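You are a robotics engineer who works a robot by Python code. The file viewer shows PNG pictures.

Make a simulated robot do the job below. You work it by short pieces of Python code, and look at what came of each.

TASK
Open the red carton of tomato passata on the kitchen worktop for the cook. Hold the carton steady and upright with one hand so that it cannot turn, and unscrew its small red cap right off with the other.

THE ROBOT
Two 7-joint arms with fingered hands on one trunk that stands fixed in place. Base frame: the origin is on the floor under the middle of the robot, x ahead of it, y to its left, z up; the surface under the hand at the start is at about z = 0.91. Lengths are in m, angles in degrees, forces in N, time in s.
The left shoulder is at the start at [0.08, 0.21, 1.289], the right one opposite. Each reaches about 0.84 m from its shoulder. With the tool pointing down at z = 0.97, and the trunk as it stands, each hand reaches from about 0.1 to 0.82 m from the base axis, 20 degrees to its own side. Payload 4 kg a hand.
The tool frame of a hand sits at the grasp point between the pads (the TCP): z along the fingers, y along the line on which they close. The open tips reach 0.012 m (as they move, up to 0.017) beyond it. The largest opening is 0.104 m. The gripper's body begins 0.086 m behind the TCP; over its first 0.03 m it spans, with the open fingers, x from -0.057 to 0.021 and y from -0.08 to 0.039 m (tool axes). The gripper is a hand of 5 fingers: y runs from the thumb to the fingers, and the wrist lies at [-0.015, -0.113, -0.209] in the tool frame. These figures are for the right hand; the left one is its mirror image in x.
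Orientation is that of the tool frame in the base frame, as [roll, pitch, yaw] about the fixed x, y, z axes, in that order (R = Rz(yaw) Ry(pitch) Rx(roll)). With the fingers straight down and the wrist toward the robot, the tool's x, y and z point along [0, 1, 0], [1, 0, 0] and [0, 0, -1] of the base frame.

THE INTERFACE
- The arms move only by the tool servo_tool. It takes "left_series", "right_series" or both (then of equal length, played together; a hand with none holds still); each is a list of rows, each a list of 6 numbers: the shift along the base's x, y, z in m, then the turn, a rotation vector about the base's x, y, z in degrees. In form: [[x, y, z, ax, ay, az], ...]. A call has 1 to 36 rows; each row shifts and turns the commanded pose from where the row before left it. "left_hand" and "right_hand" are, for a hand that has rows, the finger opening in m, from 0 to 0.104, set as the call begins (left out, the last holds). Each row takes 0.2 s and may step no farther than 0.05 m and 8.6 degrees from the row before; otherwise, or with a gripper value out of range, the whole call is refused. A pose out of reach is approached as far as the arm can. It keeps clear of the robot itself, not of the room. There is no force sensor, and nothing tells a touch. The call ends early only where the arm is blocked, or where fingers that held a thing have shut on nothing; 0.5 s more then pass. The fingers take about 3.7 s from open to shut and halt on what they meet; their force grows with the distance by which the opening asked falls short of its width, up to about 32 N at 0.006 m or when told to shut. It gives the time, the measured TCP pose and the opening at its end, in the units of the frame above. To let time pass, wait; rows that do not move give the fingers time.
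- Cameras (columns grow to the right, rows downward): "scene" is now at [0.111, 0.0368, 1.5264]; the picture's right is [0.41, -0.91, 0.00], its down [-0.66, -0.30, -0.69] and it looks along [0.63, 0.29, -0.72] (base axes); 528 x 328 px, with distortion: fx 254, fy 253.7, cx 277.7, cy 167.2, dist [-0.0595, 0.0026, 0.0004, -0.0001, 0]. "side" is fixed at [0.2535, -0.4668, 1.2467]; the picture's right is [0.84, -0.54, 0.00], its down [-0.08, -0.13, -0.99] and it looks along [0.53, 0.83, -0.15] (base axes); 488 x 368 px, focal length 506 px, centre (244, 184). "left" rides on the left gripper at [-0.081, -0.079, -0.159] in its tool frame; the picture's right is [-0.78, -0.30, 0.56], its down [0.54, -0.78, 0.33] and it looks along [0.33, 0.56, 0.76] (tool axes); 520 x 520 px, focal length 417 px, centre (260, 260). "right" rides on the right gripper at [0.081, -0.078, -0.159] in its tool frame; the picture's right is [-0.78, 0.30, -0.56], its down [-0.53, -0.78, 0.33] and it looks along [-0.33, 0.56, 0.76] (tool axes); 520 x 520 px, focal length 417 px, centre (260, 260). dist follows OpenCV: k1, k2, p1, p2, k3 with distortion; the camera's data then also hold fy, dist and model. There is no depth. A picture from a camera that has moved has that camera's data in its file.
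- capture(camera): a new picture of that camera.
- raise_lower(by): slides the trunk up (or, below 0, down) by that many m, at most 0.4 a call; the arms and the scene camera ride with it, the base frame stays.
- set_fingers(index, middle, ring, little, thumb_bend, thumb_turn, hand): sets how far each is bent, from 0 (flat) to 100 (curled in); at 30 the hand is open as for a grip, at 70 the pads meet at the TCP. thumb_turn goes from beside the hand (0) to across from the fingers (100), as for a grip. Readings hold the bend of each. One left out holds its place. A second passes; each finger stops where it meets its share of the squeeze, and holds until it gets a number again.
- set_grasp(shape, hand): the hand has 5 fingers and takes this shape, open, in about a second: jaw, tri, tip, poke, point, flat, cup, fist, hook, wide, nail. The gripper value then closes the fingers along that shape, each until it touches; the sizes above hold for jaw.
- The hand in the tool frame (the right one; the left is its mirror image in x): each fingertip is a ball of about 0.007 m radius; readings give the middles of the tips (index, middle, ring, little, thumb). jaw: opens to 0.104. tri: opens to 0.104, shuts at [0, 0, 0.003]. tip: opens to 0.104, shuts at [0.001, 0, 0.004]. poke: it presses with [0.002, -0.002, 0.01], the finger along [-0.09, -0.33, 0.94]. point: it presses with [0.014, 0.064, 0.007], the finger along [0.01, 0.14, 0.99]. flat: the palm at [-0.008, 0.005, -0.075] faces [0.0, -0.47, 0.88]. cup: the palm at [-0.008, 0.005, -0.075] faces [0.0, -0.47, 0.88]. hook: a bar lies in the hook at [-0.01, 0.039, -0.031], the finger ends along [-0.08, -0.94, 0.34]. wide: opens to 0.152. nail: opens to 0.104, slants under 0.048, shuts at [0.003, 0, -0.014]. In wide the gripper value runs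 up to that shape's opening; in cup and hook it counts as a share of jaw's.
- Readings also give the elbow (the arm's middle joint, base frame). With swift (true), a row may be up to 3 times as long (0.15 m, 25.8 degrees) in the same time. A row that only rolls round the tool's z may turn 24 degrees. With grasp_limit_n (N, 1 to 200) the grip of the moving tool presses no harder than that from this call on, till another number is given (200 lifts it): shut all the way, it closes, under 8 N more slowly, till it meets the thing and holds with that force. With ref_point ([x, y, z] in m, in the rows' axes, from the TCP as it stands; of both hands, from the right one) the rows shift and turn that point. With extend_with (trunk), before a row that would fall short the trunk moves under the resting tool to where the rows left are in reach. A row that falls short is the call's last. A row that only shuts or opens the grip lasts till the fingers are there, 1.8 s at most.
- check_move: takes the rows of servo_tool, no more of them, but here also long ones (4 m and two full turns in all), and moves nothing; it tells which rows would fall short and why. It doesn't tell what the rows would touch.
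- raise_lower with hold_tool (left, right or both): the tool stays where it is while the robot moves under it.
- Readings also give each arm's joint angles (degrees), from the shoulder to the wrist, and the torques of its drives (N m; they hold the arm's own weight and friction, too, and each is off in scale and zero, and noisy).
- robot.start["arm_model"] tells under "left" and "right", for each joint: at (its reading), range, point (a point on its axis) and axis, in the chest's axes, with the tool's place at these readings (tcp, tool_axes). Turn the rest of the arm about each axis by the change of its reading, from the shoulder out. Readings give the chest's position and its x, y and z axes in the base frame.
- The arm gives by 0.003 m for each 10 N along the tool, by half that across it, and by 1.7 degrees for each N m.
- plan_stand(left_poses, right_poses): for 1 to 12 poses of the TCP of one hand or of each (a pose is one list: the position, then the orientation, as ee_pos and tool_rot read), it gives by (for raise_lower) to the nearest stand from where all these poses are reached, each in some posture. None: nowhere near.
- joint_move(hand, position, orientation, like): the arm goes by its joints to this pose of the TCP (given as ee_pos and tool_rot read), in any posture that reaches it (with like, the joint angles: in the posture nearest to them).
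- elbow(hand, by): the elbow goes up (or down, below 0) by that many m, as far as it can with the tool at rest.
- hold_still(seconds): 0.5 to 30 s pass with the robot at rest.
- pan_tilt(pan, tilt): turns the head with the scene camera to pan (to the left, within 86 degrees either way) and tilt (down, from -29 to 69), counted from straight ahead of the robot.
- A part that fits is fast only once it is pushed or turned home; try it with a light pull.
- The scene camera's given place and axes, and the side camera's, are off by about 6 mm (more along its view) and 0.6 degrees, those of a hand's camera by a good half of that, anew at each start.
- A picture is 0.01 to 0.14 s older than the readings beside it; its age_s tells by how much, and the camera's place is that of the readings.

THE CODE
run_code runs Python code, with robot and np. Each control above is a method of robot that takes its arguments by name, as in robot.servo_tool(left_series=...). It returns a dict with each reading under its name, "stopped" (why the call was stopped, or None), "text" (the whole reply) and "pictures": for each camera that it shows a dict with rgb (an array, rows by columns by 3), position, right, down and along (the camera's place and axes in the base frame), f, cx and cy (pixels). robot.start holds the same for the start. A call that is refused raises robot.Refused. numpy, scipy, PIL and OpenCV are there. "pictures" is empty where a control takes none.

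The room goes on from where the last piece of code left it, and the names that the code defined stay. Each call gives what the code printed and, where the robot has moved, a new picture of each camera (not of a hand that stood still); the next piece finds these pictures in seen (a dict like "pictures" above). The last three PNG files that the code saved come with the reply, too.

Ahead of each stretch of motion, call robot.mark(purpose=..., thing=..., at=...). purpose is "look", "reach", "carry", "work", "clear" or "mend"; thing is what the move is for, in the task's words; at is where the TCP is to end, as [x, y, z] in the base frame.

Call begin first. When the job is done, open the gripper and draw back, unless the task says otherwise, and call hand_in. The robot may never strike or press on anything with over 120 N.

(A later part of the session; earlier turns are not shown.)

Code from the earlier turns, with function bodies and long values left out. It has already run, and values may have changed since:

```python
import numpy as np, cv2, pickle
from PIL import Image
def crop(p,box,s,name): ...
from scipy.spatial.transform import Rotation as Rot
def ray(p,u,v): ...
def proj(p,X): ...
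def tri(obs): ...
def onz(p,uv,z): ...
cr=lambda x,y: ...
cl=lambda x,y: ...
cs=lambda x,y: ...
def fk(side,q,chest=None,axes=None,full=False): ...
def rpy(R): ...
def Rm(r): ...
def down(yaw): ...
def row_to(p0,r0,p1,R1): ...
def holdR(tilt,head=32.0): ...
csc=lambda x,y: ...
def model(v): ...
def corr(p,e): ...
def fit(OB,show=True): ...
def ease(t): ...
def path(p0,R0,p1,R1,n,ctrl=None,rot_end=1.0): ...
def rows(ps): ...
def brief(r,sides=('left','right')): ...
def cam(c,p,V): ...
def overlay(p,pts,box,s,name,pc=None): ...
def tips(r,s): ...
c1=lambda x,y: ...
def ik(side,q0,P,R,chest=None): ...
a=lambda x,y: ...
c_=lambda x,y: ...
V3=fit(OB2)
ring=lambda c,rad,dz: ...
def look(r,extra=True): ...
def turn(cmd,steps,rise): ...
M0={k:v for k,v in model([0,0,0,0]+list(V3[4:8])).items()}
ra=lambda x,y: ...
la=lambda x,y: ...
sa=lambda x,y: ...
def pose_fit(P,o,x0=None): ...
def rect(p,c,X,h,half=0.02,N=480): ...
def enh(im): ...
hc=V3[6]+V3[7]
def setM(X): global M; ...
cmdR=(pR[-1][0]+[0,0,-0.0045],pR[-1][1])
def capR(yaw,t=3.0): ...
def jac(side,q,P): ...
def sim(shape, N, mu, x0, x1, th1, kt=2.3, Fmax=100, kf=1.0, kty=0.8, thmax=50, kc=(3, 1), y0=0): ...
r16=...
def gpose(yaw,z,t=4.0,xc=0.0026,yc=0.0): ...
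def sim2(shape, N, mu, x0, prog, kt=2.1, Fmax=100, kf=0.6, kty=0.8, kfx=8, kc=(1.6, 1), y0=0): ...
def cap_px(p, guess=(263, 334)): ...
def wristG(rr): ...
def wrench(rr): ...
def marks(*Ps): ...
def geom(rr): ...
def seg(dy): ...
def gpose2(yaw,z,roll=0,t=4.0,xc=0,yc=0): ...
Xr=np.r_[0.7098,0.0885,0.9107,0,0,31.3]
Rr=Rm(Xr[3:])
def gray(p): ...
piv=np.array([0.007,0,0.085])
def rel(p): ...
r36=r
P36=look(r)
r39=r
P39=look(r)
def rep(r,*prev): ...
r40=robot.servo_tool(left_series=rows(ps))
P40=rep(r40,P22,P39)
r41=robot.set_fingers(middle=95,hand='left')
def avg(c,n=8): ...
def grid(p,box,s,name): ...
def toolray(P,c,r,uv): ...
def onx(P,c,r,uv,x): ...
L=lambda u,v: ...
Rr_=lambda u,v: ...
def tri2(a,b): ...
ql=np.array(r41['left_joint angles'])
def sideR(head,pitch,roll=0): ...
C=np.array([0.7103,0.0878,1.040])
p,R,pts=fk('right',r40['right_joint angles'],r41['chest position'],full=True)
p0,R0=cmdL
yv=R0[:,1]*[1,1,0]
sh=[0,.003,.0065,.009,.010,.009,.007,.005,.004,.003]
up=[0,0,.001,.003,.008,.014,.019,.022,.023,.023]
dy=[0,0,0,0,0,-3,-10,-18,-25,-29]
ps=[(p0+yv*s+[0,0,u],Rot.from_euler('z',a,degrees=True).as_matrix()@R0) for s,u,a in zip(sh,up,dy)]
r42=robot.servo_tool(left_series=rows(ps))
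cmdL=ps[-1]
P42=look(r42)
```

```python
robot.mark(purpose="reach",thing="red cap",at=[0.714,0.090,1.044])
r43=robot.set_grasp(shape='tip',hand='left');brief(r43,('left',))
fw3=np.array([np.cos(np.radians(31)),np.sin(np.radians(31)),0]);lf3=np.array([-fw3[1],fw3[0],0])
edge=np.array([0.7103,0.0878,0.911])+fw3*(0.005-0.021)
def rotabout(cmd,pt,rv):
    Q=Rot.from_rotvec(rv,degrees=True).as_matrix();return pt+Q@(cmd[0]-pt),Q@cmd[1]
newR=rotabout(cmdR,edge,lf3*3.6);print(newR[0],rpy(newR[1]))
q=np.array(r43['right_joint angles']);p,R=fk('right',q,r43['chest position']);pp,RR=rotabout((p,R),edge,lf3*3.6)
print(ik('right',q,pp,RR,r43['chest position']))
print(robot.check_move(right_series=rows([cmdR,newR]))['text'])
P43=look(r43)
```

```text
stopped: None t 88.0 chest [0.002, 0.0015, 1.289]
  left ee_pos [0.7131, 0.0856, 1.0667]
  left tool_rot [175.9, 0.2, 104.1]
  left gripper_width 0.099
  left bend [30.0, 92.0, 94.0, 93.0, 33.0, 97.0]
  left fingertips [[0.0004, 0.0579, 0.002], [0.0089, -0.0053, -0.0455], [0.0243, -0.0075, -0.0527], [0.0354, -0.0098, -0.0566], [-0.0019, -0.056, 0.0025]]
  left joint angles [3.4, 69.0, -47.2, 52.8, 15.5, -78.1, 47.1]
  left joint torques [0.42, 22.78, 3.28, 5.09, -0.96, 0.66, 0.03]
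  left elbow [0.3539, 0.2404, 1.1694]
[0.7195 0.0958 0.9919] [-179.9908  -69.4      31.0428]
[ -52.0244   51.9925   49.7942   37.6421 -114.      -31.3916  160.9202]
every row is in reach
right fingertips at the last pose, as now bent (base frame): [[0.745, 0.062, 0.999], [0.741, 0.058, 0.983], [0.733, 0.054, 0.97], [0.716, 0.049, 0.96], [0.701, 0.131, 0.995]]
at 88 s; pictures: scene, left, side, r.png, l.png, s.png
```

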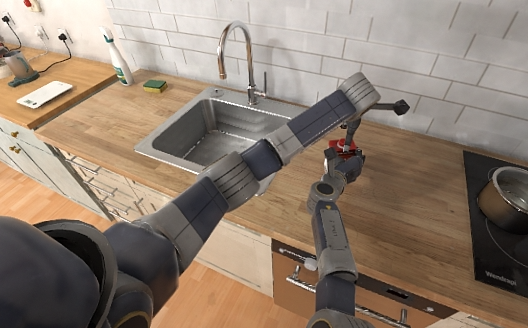

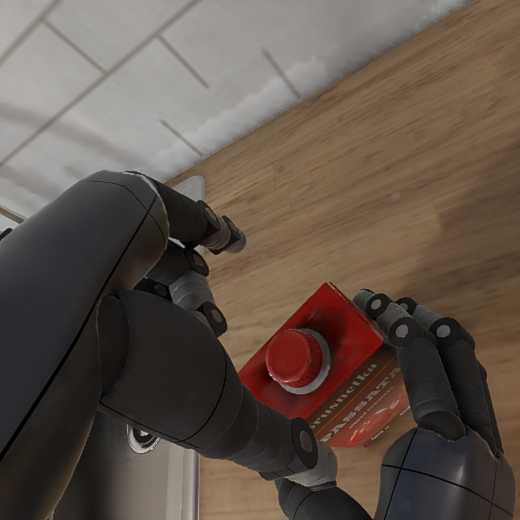

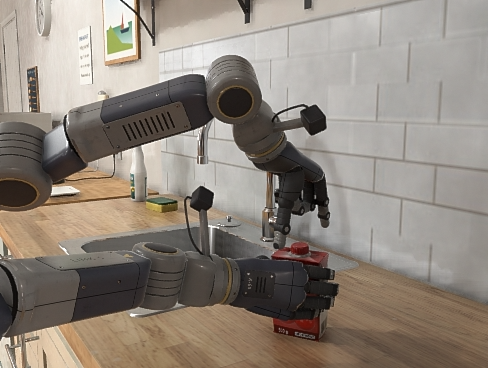

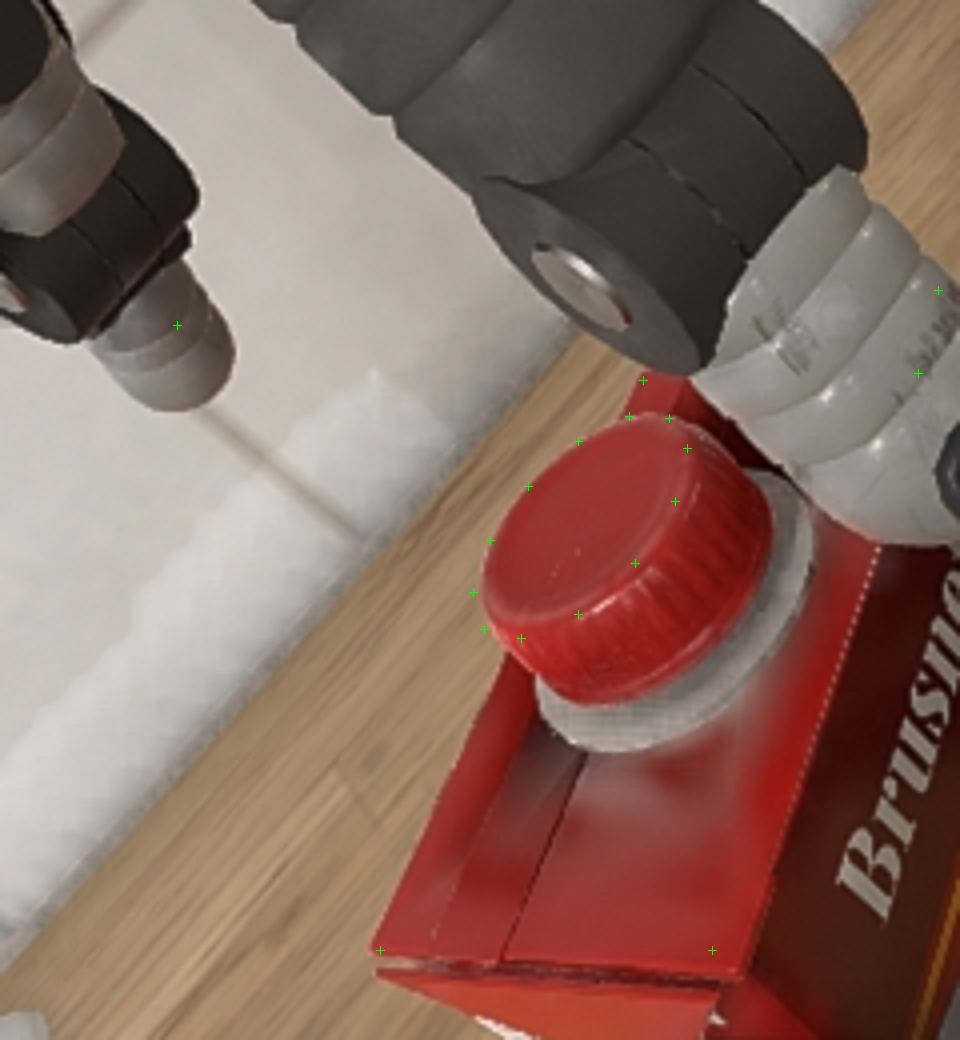

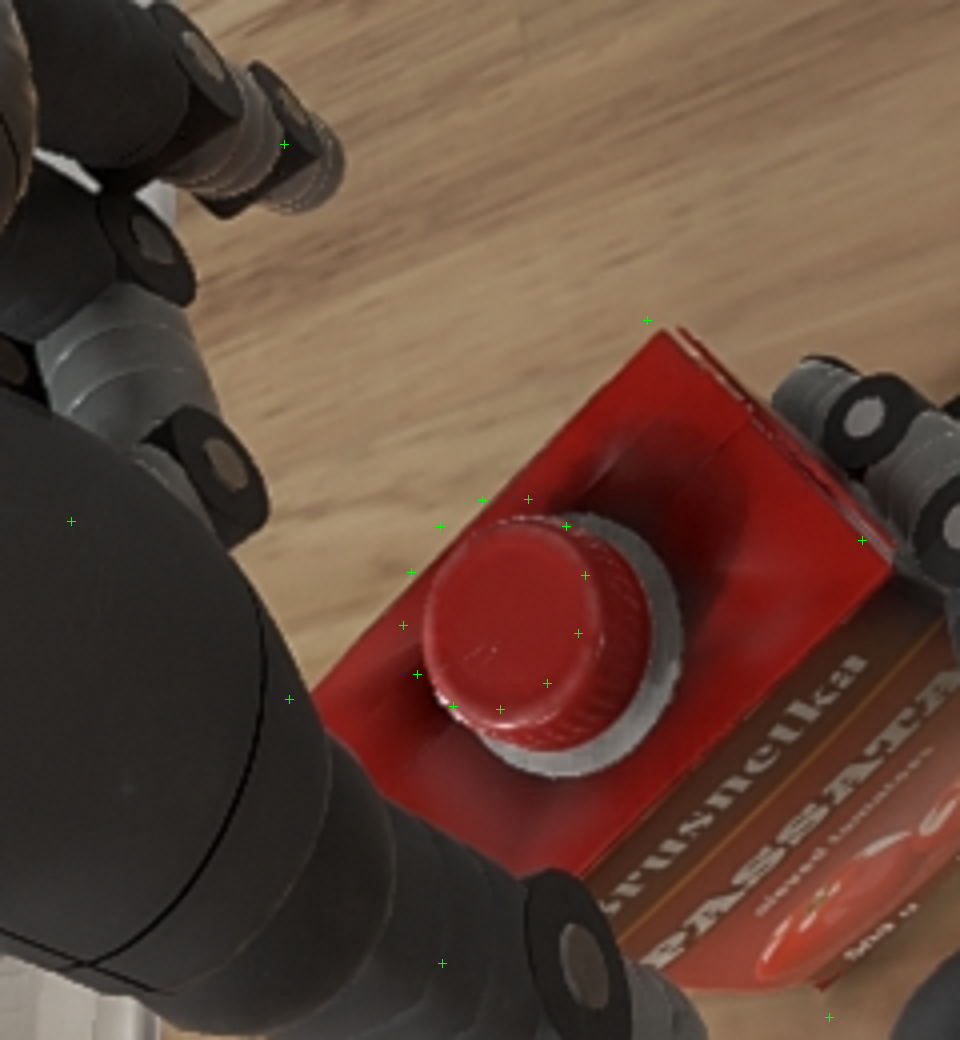

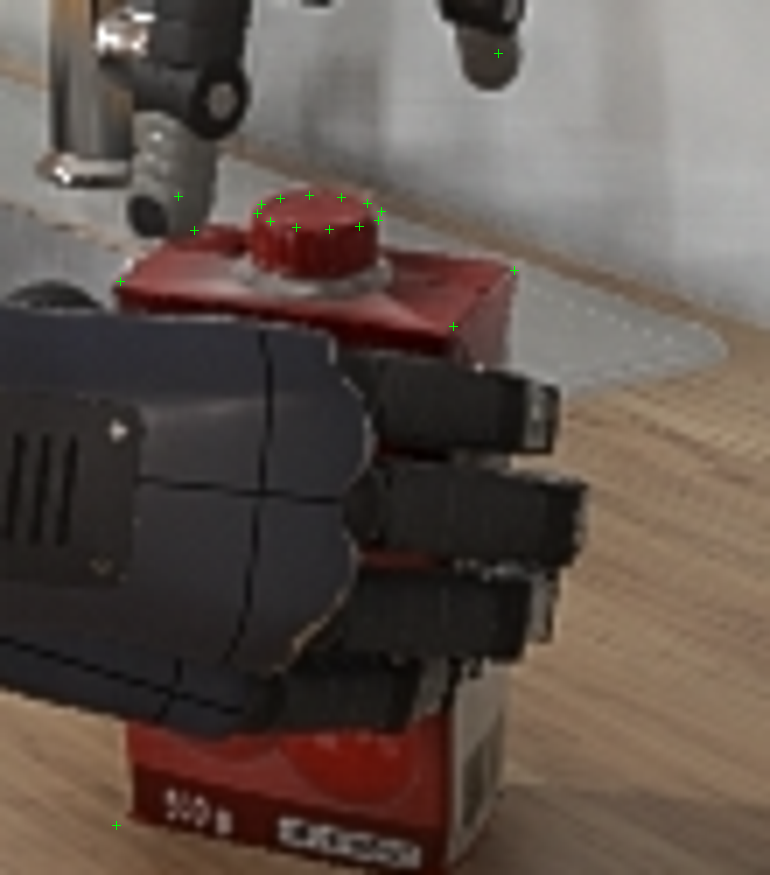

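```python
AX=np.array([0.7104,0.0872,0])+0.005*fw3
z2=1.0412
tgt=gpose2(-35,z2,xc=-0.0003,yc=0.0)
n=13
psL=path(cmdL[0],cmdL[1],tgt[0],tgt[1],n,ctrl=[tgt[0][0],tgt[0][1],1.068],rot_end=0.85)
psR=[rotabout(cmdR,edge,lf3*3.6*ease(min(1,i/5))) for i in range(n+1)]
print(np.abs(np.array(rows(psL))).max(0))
robot.mark(purpose="reach",thing="red cap",at=[float(v) for v in tgt[0]])
r44=robot.servo_tool(left_series=rows(psL),right_series=rows(psR),left_hand=0.036); cmdL=psL[-1];cmdR=psR[-1]
brief(r44)
P44=look(r44);print(rel(P44['right']),cap_px(P44['left']))
```

```text
[0.0004 0.0005 0.0038 0.     0.     6.6333]
stopped: None t 91.0 chest [0.002, 0.0016, 1.289]
  left ee_pos [0.7151, 0.0898, 1.0435]
  left tool_rot [176.0, 0.1, 55.1]
  left gripper_width 0.0348
  left bend [56.0, 93.0, 95.0, 96.0, 57.0, 100.0]
  left fingertips [[-0.0003, 0.0246, 0.0046], [0.0088, -0.0045, -0.0473], [0.0252, -0.0068, -0.0549], [0.0373, -0.0079, -0.0633], [0.0005, -0.0261, 0.0029]]
  left joint angles [10.6, 67.4, -39.5, 45.5, 50.0, -64.6, -19.1]
  left joint torques [0.42, 22.38, 2.97, 6.58, 0.37, 0.76, 0.04]
  left elbow [0.3456, 0.27, 1.1556]
  right ee_pos [0.7202, 0.0957, 0.9969]
  right tool_rot [179.5, -69.9, 31.4]
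  right gripper_width 0.0654
  right bend [44.0, 43.0, 43.0, 49.0, 47.0, 99.0]
  right fingertips [[0.0059, 0.0412, 0.0043], [-0.0112, 0.0422, 0.0042], [-0.0274, 0.0423, -0.0003], [-0.0407, 0.0368, -0.0117], [0.0003, -0.0408, 0.0029]]
  right joint angles [-52.2, 51.6, 49.5, 38.1, -113.6, -31.2, 161.0]
  right joint torques [-0.48, 10.55, -1.05, 3.49, -0.23, 0.12, -0.18]
  right elbow [0.2083, -0.0224, 1.0934]
(array([-0.1 , -0.93, -0.15,  0.1 , -3.35, -0.45]), np.int64(114)) (array([-0.8088, -2.4035]), 0.9726704359054565)
at 91 s; pictures: scene, right, left, side, r.png, l.png, s.png
```

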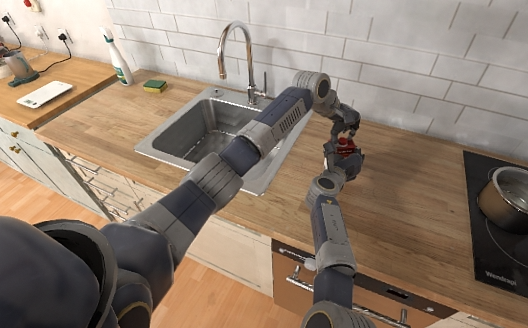

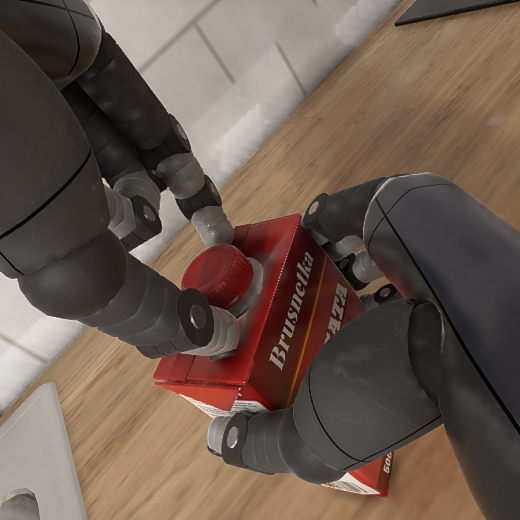

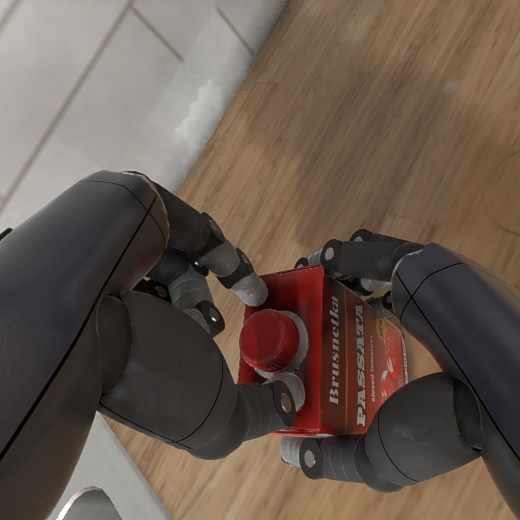

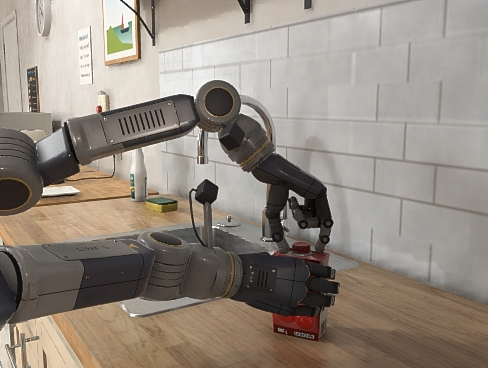

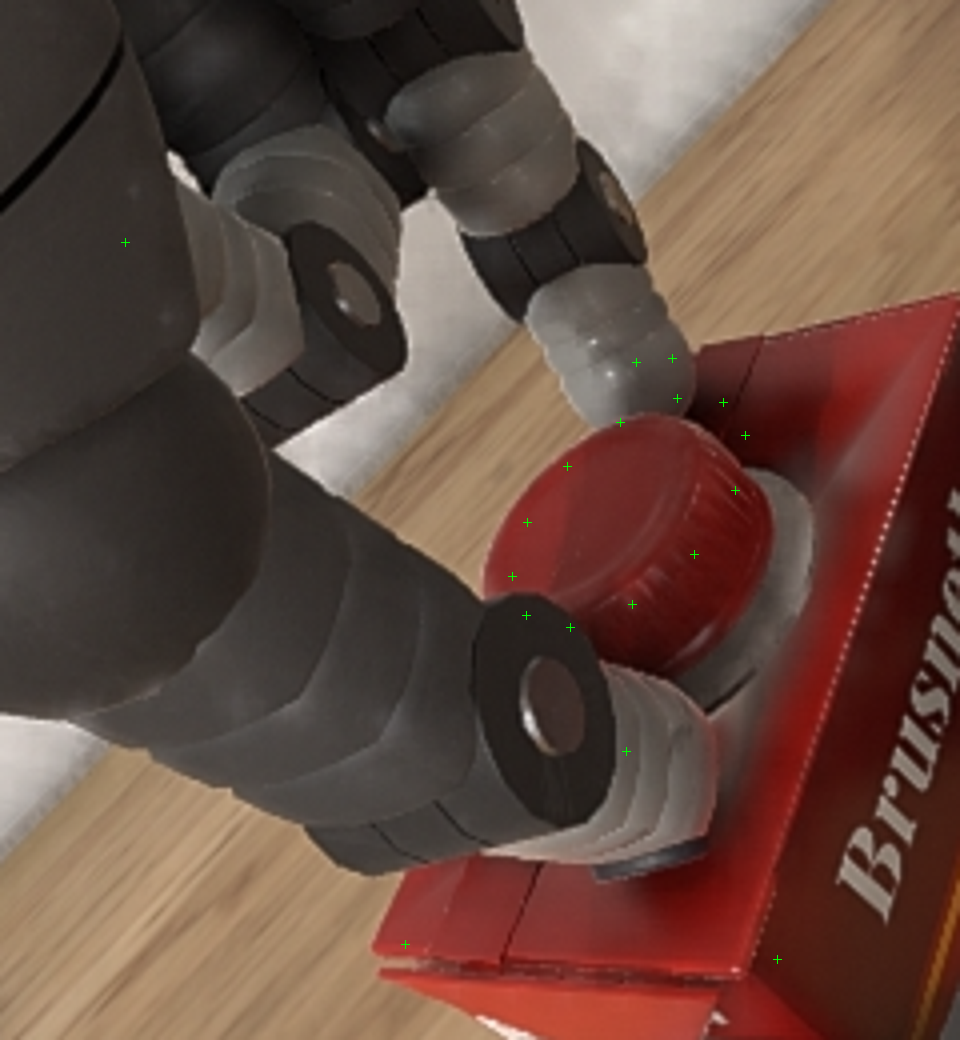

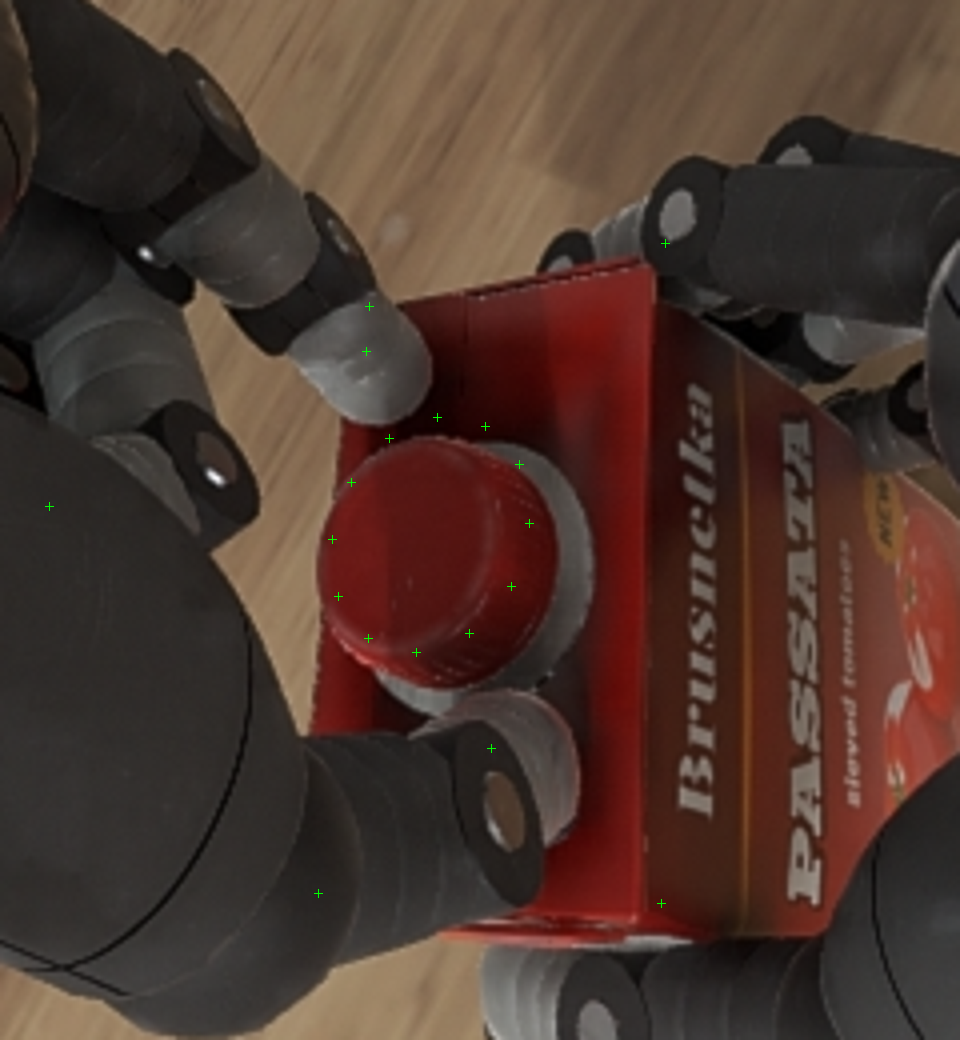

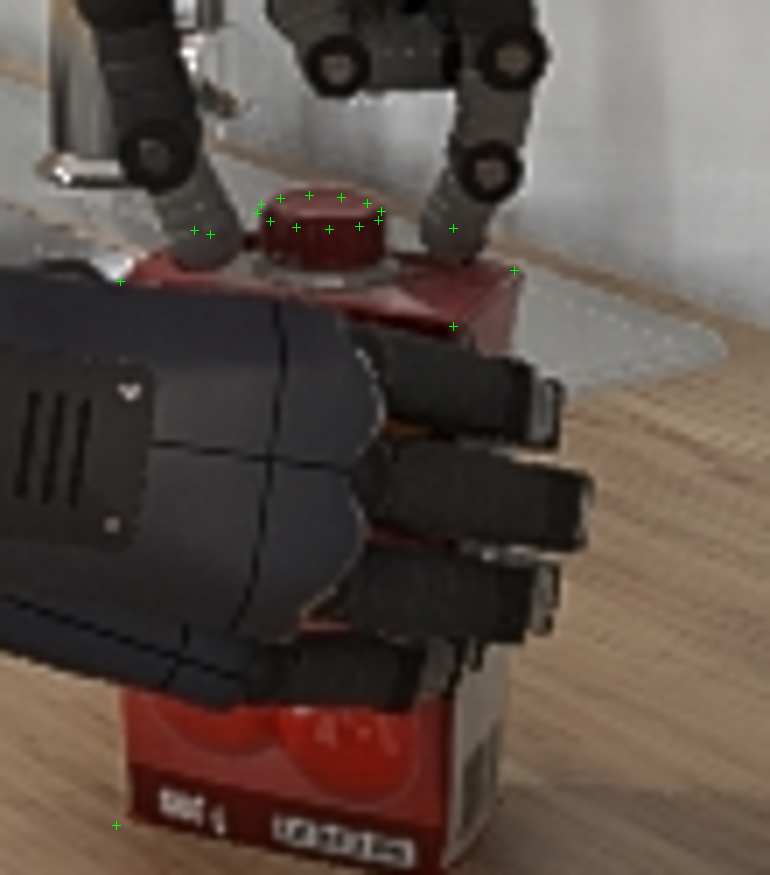

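```python
def carton(r,P):
    v,_=rel(P['right']);Q=Rot.from_rotvec(v[3:],degrees=True).as_matrix()
    o=Xr[:3]+Rr@(piv-Q@piv+v[:3]/1000);R=Rr@Q
    D=Rm(r['right_tool_rot'])@Rm(r16['right_tool_rot']).T
    o=np.array(r['right_ee_pos'])+D@(o-np.array(r16['right_ee_pos']));R=D@R
    return np.r_[o,rpy(R)],o+R@[0,0,hc]
print(Xr,piv)
for r,P in((r36,P36),(r40,P40),(r42,P42),(r44,P44)):
    X,c=carton(r,P);print(X,c,Rm(r['left_tool_rot']).T@(c-[0,0,0.005]-np.array(r['left_ee_pos']))*1000)
X,c=carton(r44,P44);R=Rm(X[3:]);Mw={k:X[:3]+R@v for k,v in M0.items()}
pts=ring(Mw['cap'],0.0125,-0.001)[::2]+[Mw[k] for k in('TFL','TFR','TBL','TBR','BFR','BFL')]
overlay(P44['left'],pts,(200,240,420,460),4,'a.png',cam('left',P44['left'],V3))
overlay(avg('side'),pts,(255,215,365,350),7,'b.png',cam('side',P44['side'],V3))
overlay(P36['side'],pts,(255,215,365,350),7,'c.png',cam('side',P44['side'],V3))
```

```text
[ 0.7098  0.0885  0.9107  0.      0.     31.3   ] [0.007 0.    0.085]
[ 0.712   0.0868  0.9104 -0.1991 -0.1092 31.3831] [0.7115 0.0871 1.045 ] [-3.104   2.0717  4.4299]
[ 0.7118  0.0873  0.9098 -0.0068  0.1915 32.1361] [0.7121 0.0875 1.0445] [0.6297 3.2624 3.1693]
[ 0.7162  0.0904  0.9119 -0.143  -3.4115 30.8054] [0.7091 0.0866 1.0463] [ 2.1195 -5.3956 25.1746]
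[ 0.7166  0.0918  0.9104 -0.0845 -0.0501 30.983 ] [0.7164 0.0919 1.0451] [ 2.482  -0.3341  3.3763]
at 91 s; pictures: a.png, b.png, c.png
```

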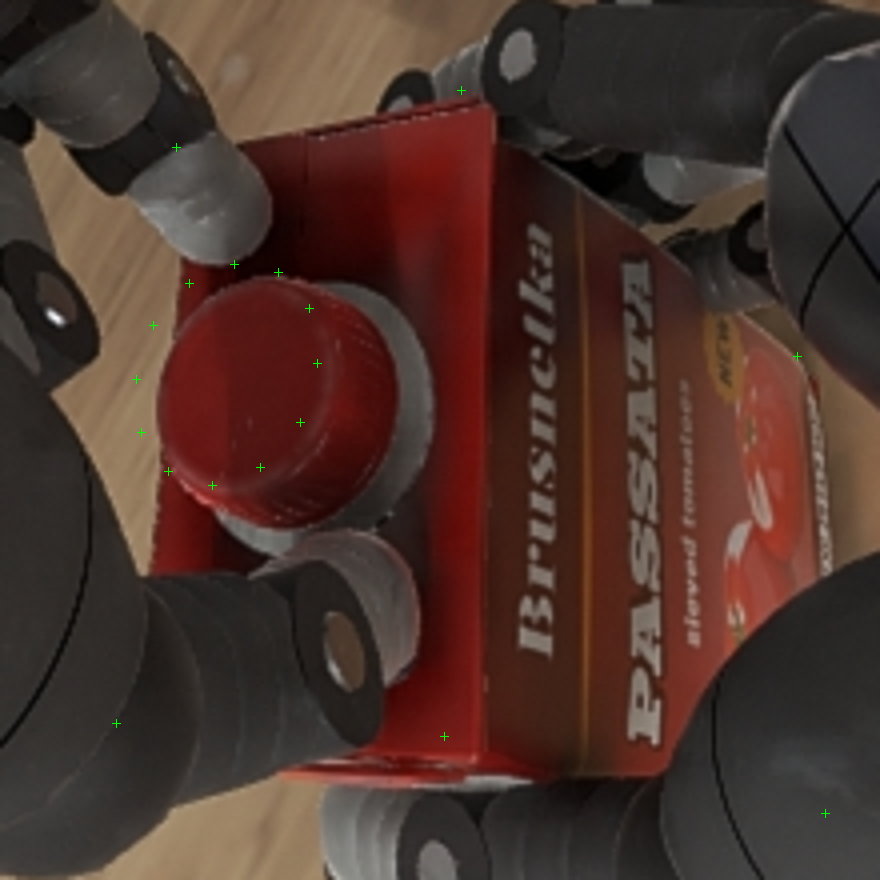

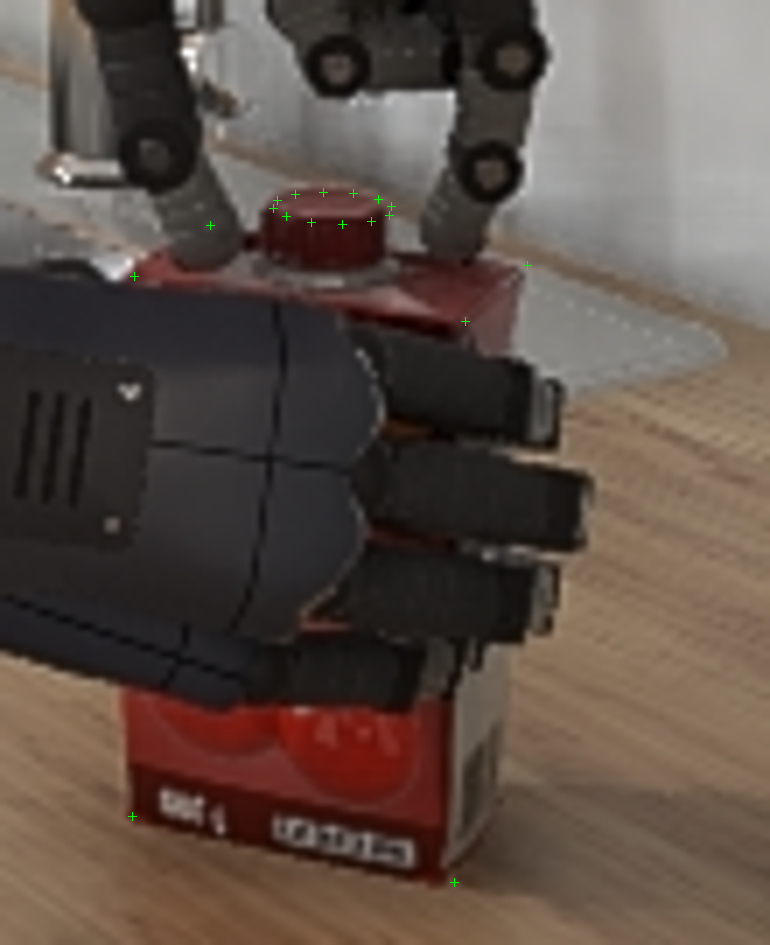

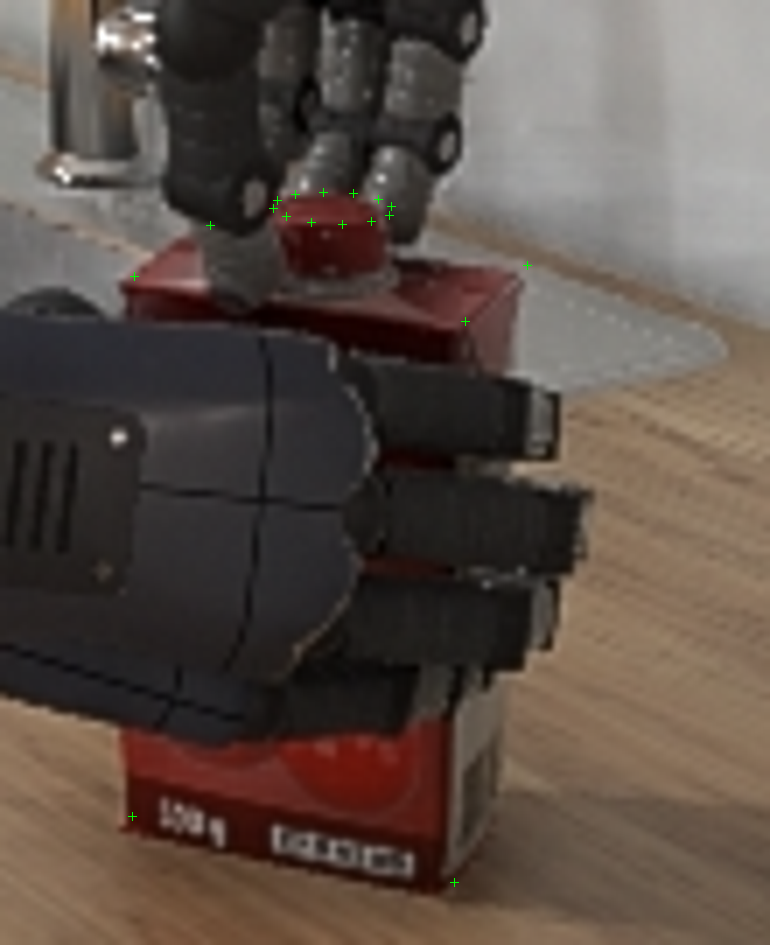

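```python
Xc=np.array([0.7138,0.0918,0.9107,0,0,31.0])
setM
def pin(r):
    t=np.array(r['left_fingertips'])*1000;I,T=t[0],t[4];d=T-I
    return dict(c=((I+T)/2).round(1).tolist(),R=round(float(np.hypot(d[0],d[1])/2),1),phi=round(float(np.degrees(np.arctan2(d[0],-d[1])))),I=I.round(1).tolist(),T=T.round(1).tolist())
def rep(r,*prev):
    P={c:robot.capture(camera=c)['pictures'][c] for c in ('left','right','side')}
    print(r['stopped'],r['time'],r['left_shape'],r['left_gripper_width'],r['left_bend'])
    print('pos-cmd(tool)',(cmdL[1].T@(np.array(r['left_ee_pos'])-cmdL[0])*1000).round(1),'rot',r['left_tool_rot'],rpy(cmdL[1]).round(1),r['left_joint torques'])
    print(pin(r),'wrench',wrench(r),'cap_px',cap_px(P['left']),'rel',rel(P['right']))
    print('R',r['right_ee_pos'],Rot.from_matrix(Rm(r['right_tool_rot'])@cmdR[1].T).as_rotvec(degrees=True).round(1),r['right_joint torques'])
    z=lambda p,b,s:cv2.resize(p['rgb'][b[1]:b[3],b[0]:b[2]],(s,s),interpolation=cv2.INTER_CUBIC)
    Image.fromarray(np.hstack([z(P['left'],(180,240,370,430),600),z(P['right'],(120,170,320,370),600),z(P['side'],(255,200,350,295),600)])).save('v.png')
    marks(*prev,P); return P
p0,R0=cmdL;p1=p0+(R0@[0.0005,-0.0015,0])*[1,1,0]
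ps=path(p0,R0,p1,R0,2);rw=rows(ps)+[[0]*6]*7
robot.mark(purpose="reach",thing="red cap",at=[float(v) for v in p1])
r45=robot.servo_tool(left_series=rw,left_hand=0.0,grasp_limit_n=200);cmdL=ps[-1]
P45=rep(r45,P44)
```

```text
None 93.8 tip 0.0183 [62.0, 100.0, 100.0, 100.0, 62.0, 100.0]
pos-cmd(tool) [ 0.4 -0.1 -2.6] rot [176.1, 0.1, 55.1] [176.   0.  55.] [0.59, 23.54, 3.6, 6.41, 0.21, 0.94, 0.02]
{'c': [-0.2, -0.9, 3.1], 'R': 17.1, 'phi': 3, 'I': [-1.0, 16.1, 3.8], 'T': [0.5, -18.0, 2.4]} wrench [ 0.57  0.23 -0.09  0.03] cap_px (array([-0.6933, -1.1717]), 0.9397433996200562) rel (array([-0.12, -0.92, -0.06,  0.03, -3.24, -0.31]), np.int64(118))
R [0.7203, 0.0959, 0.9968] [ 0.1 -0.5  0.1] [-0.17, 10.59, -0.74, 3.6, -0.21, 0.07, -0.21]
at 94 s; pictures: scene, left, side, v.png, m.png
```

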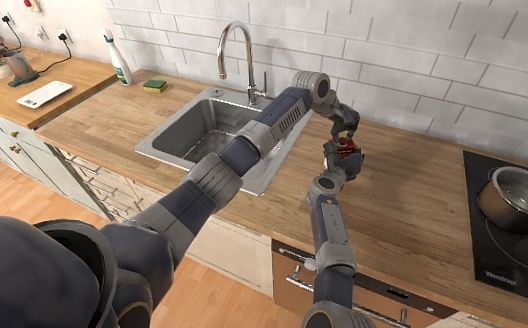

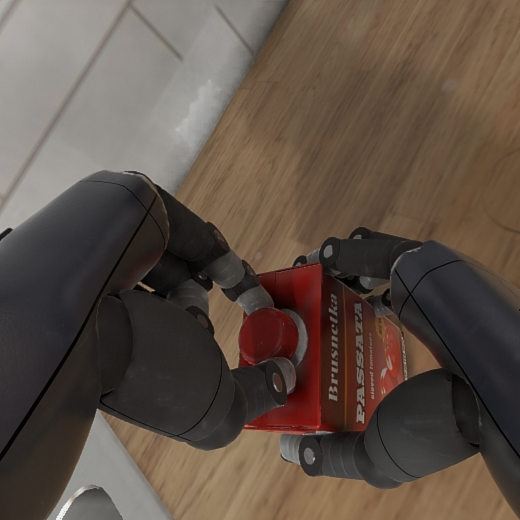

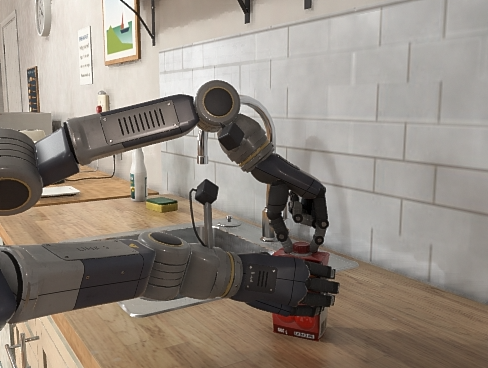

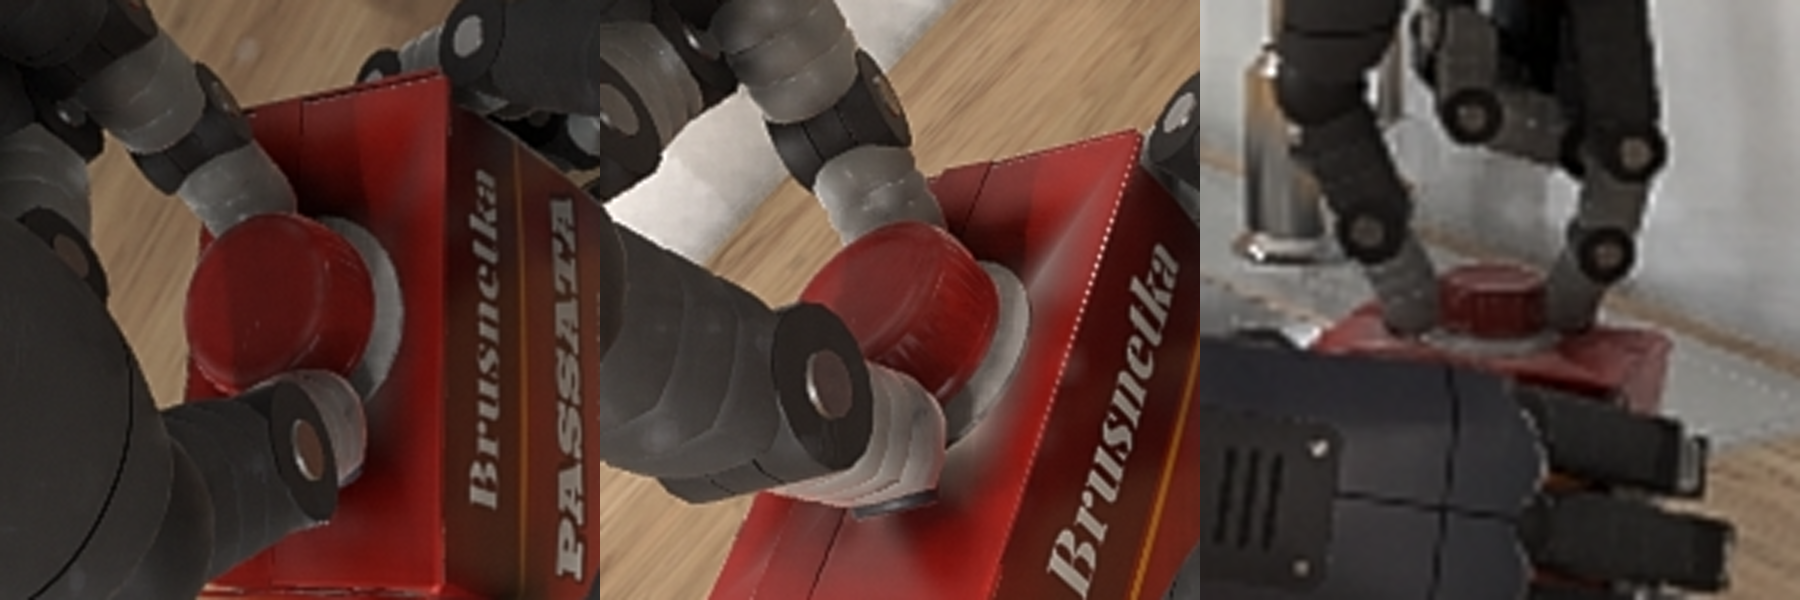

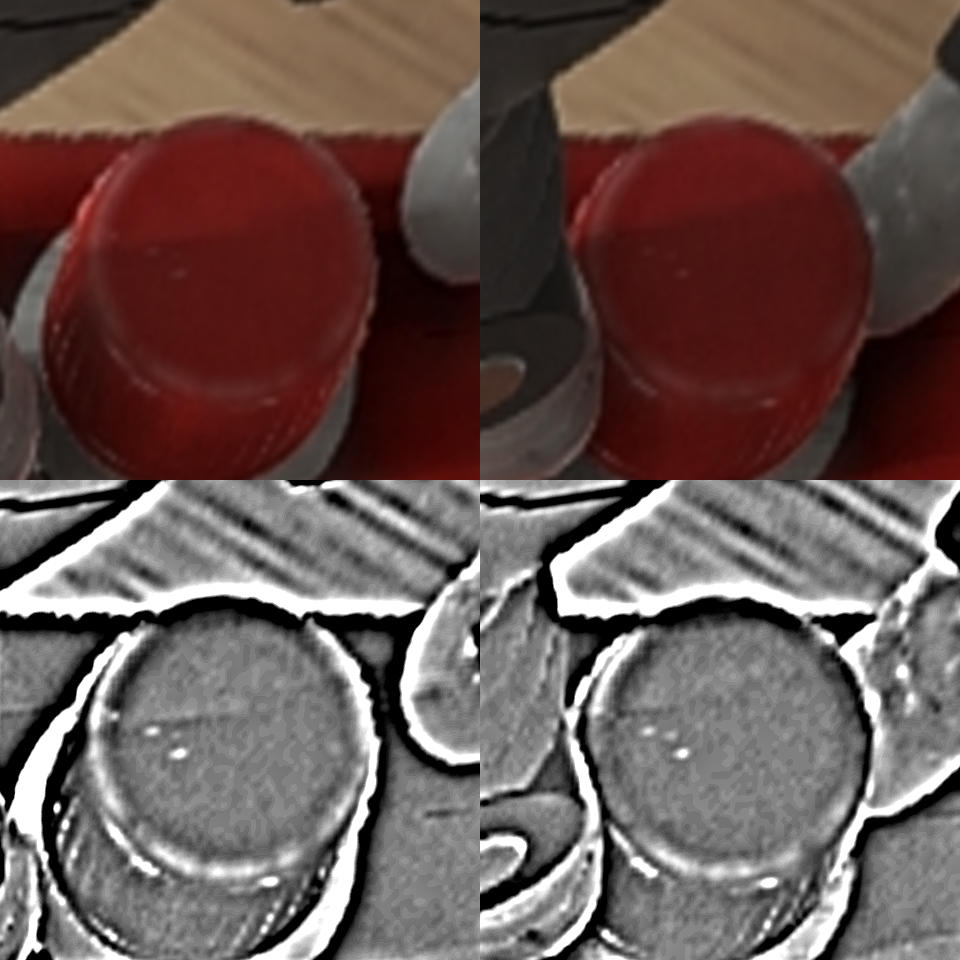

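```python
ps_=[robot.capture(camera='side')['pictures']['side']['rgb'].astype(float) for _ in range(12)]
im=np.mean(ps_,0)[225:268,272:330]
im=np.clip((im/255)**0.6*300-30,0,255).astype(np.uint8)
big=cv2.resize(im,None,fx=20,fy=20,interpolation=cv2.INTER_LANCZOS4)
pc=cam('side',P45['side'],V3)
for X in tips(r45,'left')[[0,4]]:
    u=(proj(pc,X)-[272,225])*20;rr=7e-3*pc['f']/((X-pc['position'])@pc['along'])*20;print(X,u,rr)
    cv2.circle(big,(int(u[0]),int(u[1])),int(rr),(0,255,0),1);cv2.drawMarker(big,(int(u[0]),int(u[1])),(0,255,0),0,9,1)
Image.fromarray(big).save('a.png')
```

```text
[0.7265 0.0817 1.0411] [805.5309 444.4422] 95.51775943845854
[0.6994 0.1025 1.0402] [337.6149 447.652 ] 95.14806478301352
at 94 s; pictures: a.png
```

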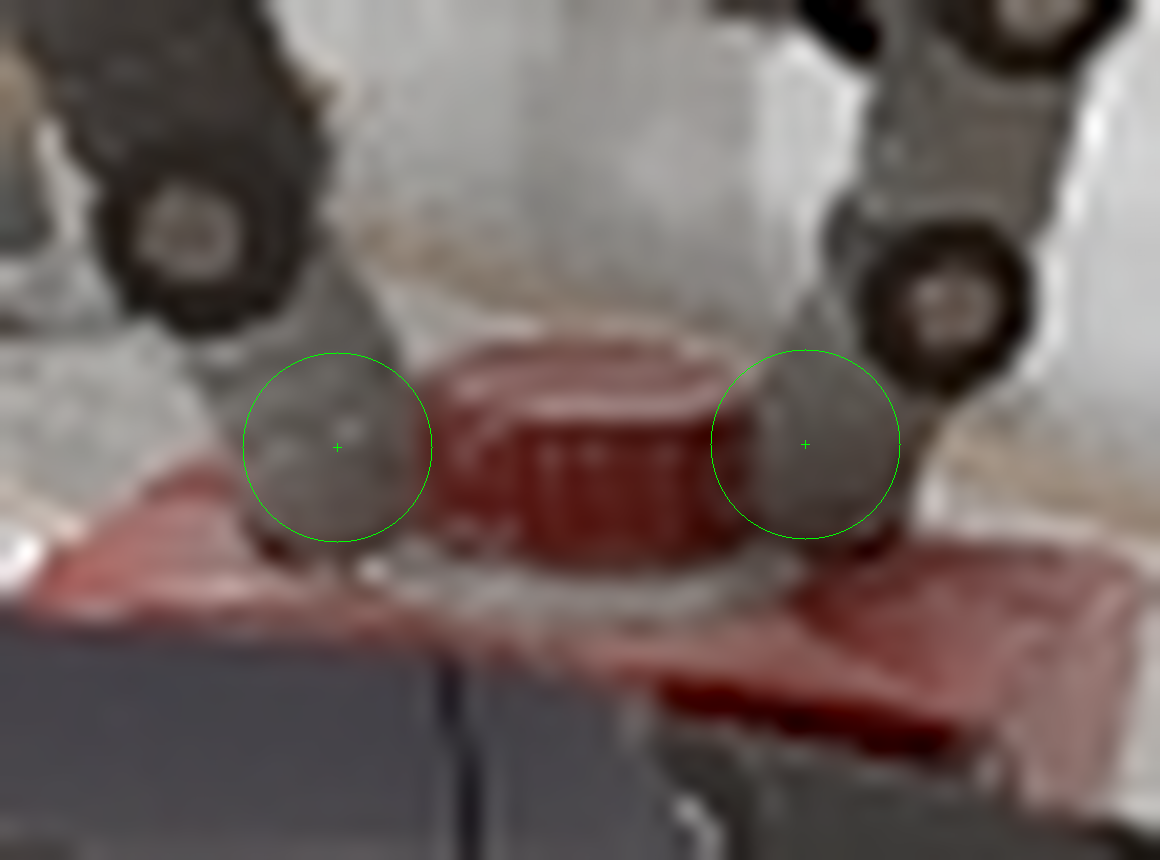

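```python
def sidezoom(name='a.png',box=(272,225,330,268)):
    im=np.mean([robot.capture(camera='side')['pictures']['side']['rgb'].astype(float) for _ in range(6)],0)[box[1]:box[3],box[0]:box[2]]
    Image.fromarray(cv2.resize(np.clip((im/255)**0.6*300-30,0,255).astype(np.uint8),None,fx=20,fy=20,interpolation=cv2.INTER_LANCZOS4)).save(name)
p1=cmdL[0]+[0,0,0.003]
robot.mark(purpose="reach",thing="red cap",at=[float(v) for v in p1])
r46=robot.servo_tool(left_series=[[0]*6]*3+[[0,0,0.0015,0,0,0]]*2,left_hand=0.029);cmdL=(p1,cmdL[1])
P46=rep(r46,P44);sidezoom()
```

```text
None 95.9 tip 0.0306 [58.0, 93.0, 95.0, 97.0, 58.0, 100.0]
pos-cmd(tool) [ 0.9 -0.4 -3.1] rot [176.0, 0.1, 55.1] [176.   0.  55.] [0.26, 22.91, 3.38, 6.12, 0.37, 0.8, 0.01]
{'c': [0.0, -0.3, 3.4], 'R': 22.5, 'phi': 0, 'I': [-0.1, 22.2, 3.8], 'T': [0.1, -22.8, 3.0]} wrench [-0.22 -0.31  0.18 -0.02] cap_px (array([-2.9384, -2.1365]), 0.9620341658592224) rel (array([ 1.16, -1.35, -1.1 ,  9.  ,  2.83,  7.31]), np.int64(117))
R [0.7202, 0.0958, 0.9969] [ 0.1 -0.5 -0. ] [-0.22, 10.75, -0.87, 3.55, -0.23, 0.09, -0.17]
at 96 s; pictures: scene, left, side, v.png, m.png, a.png
```

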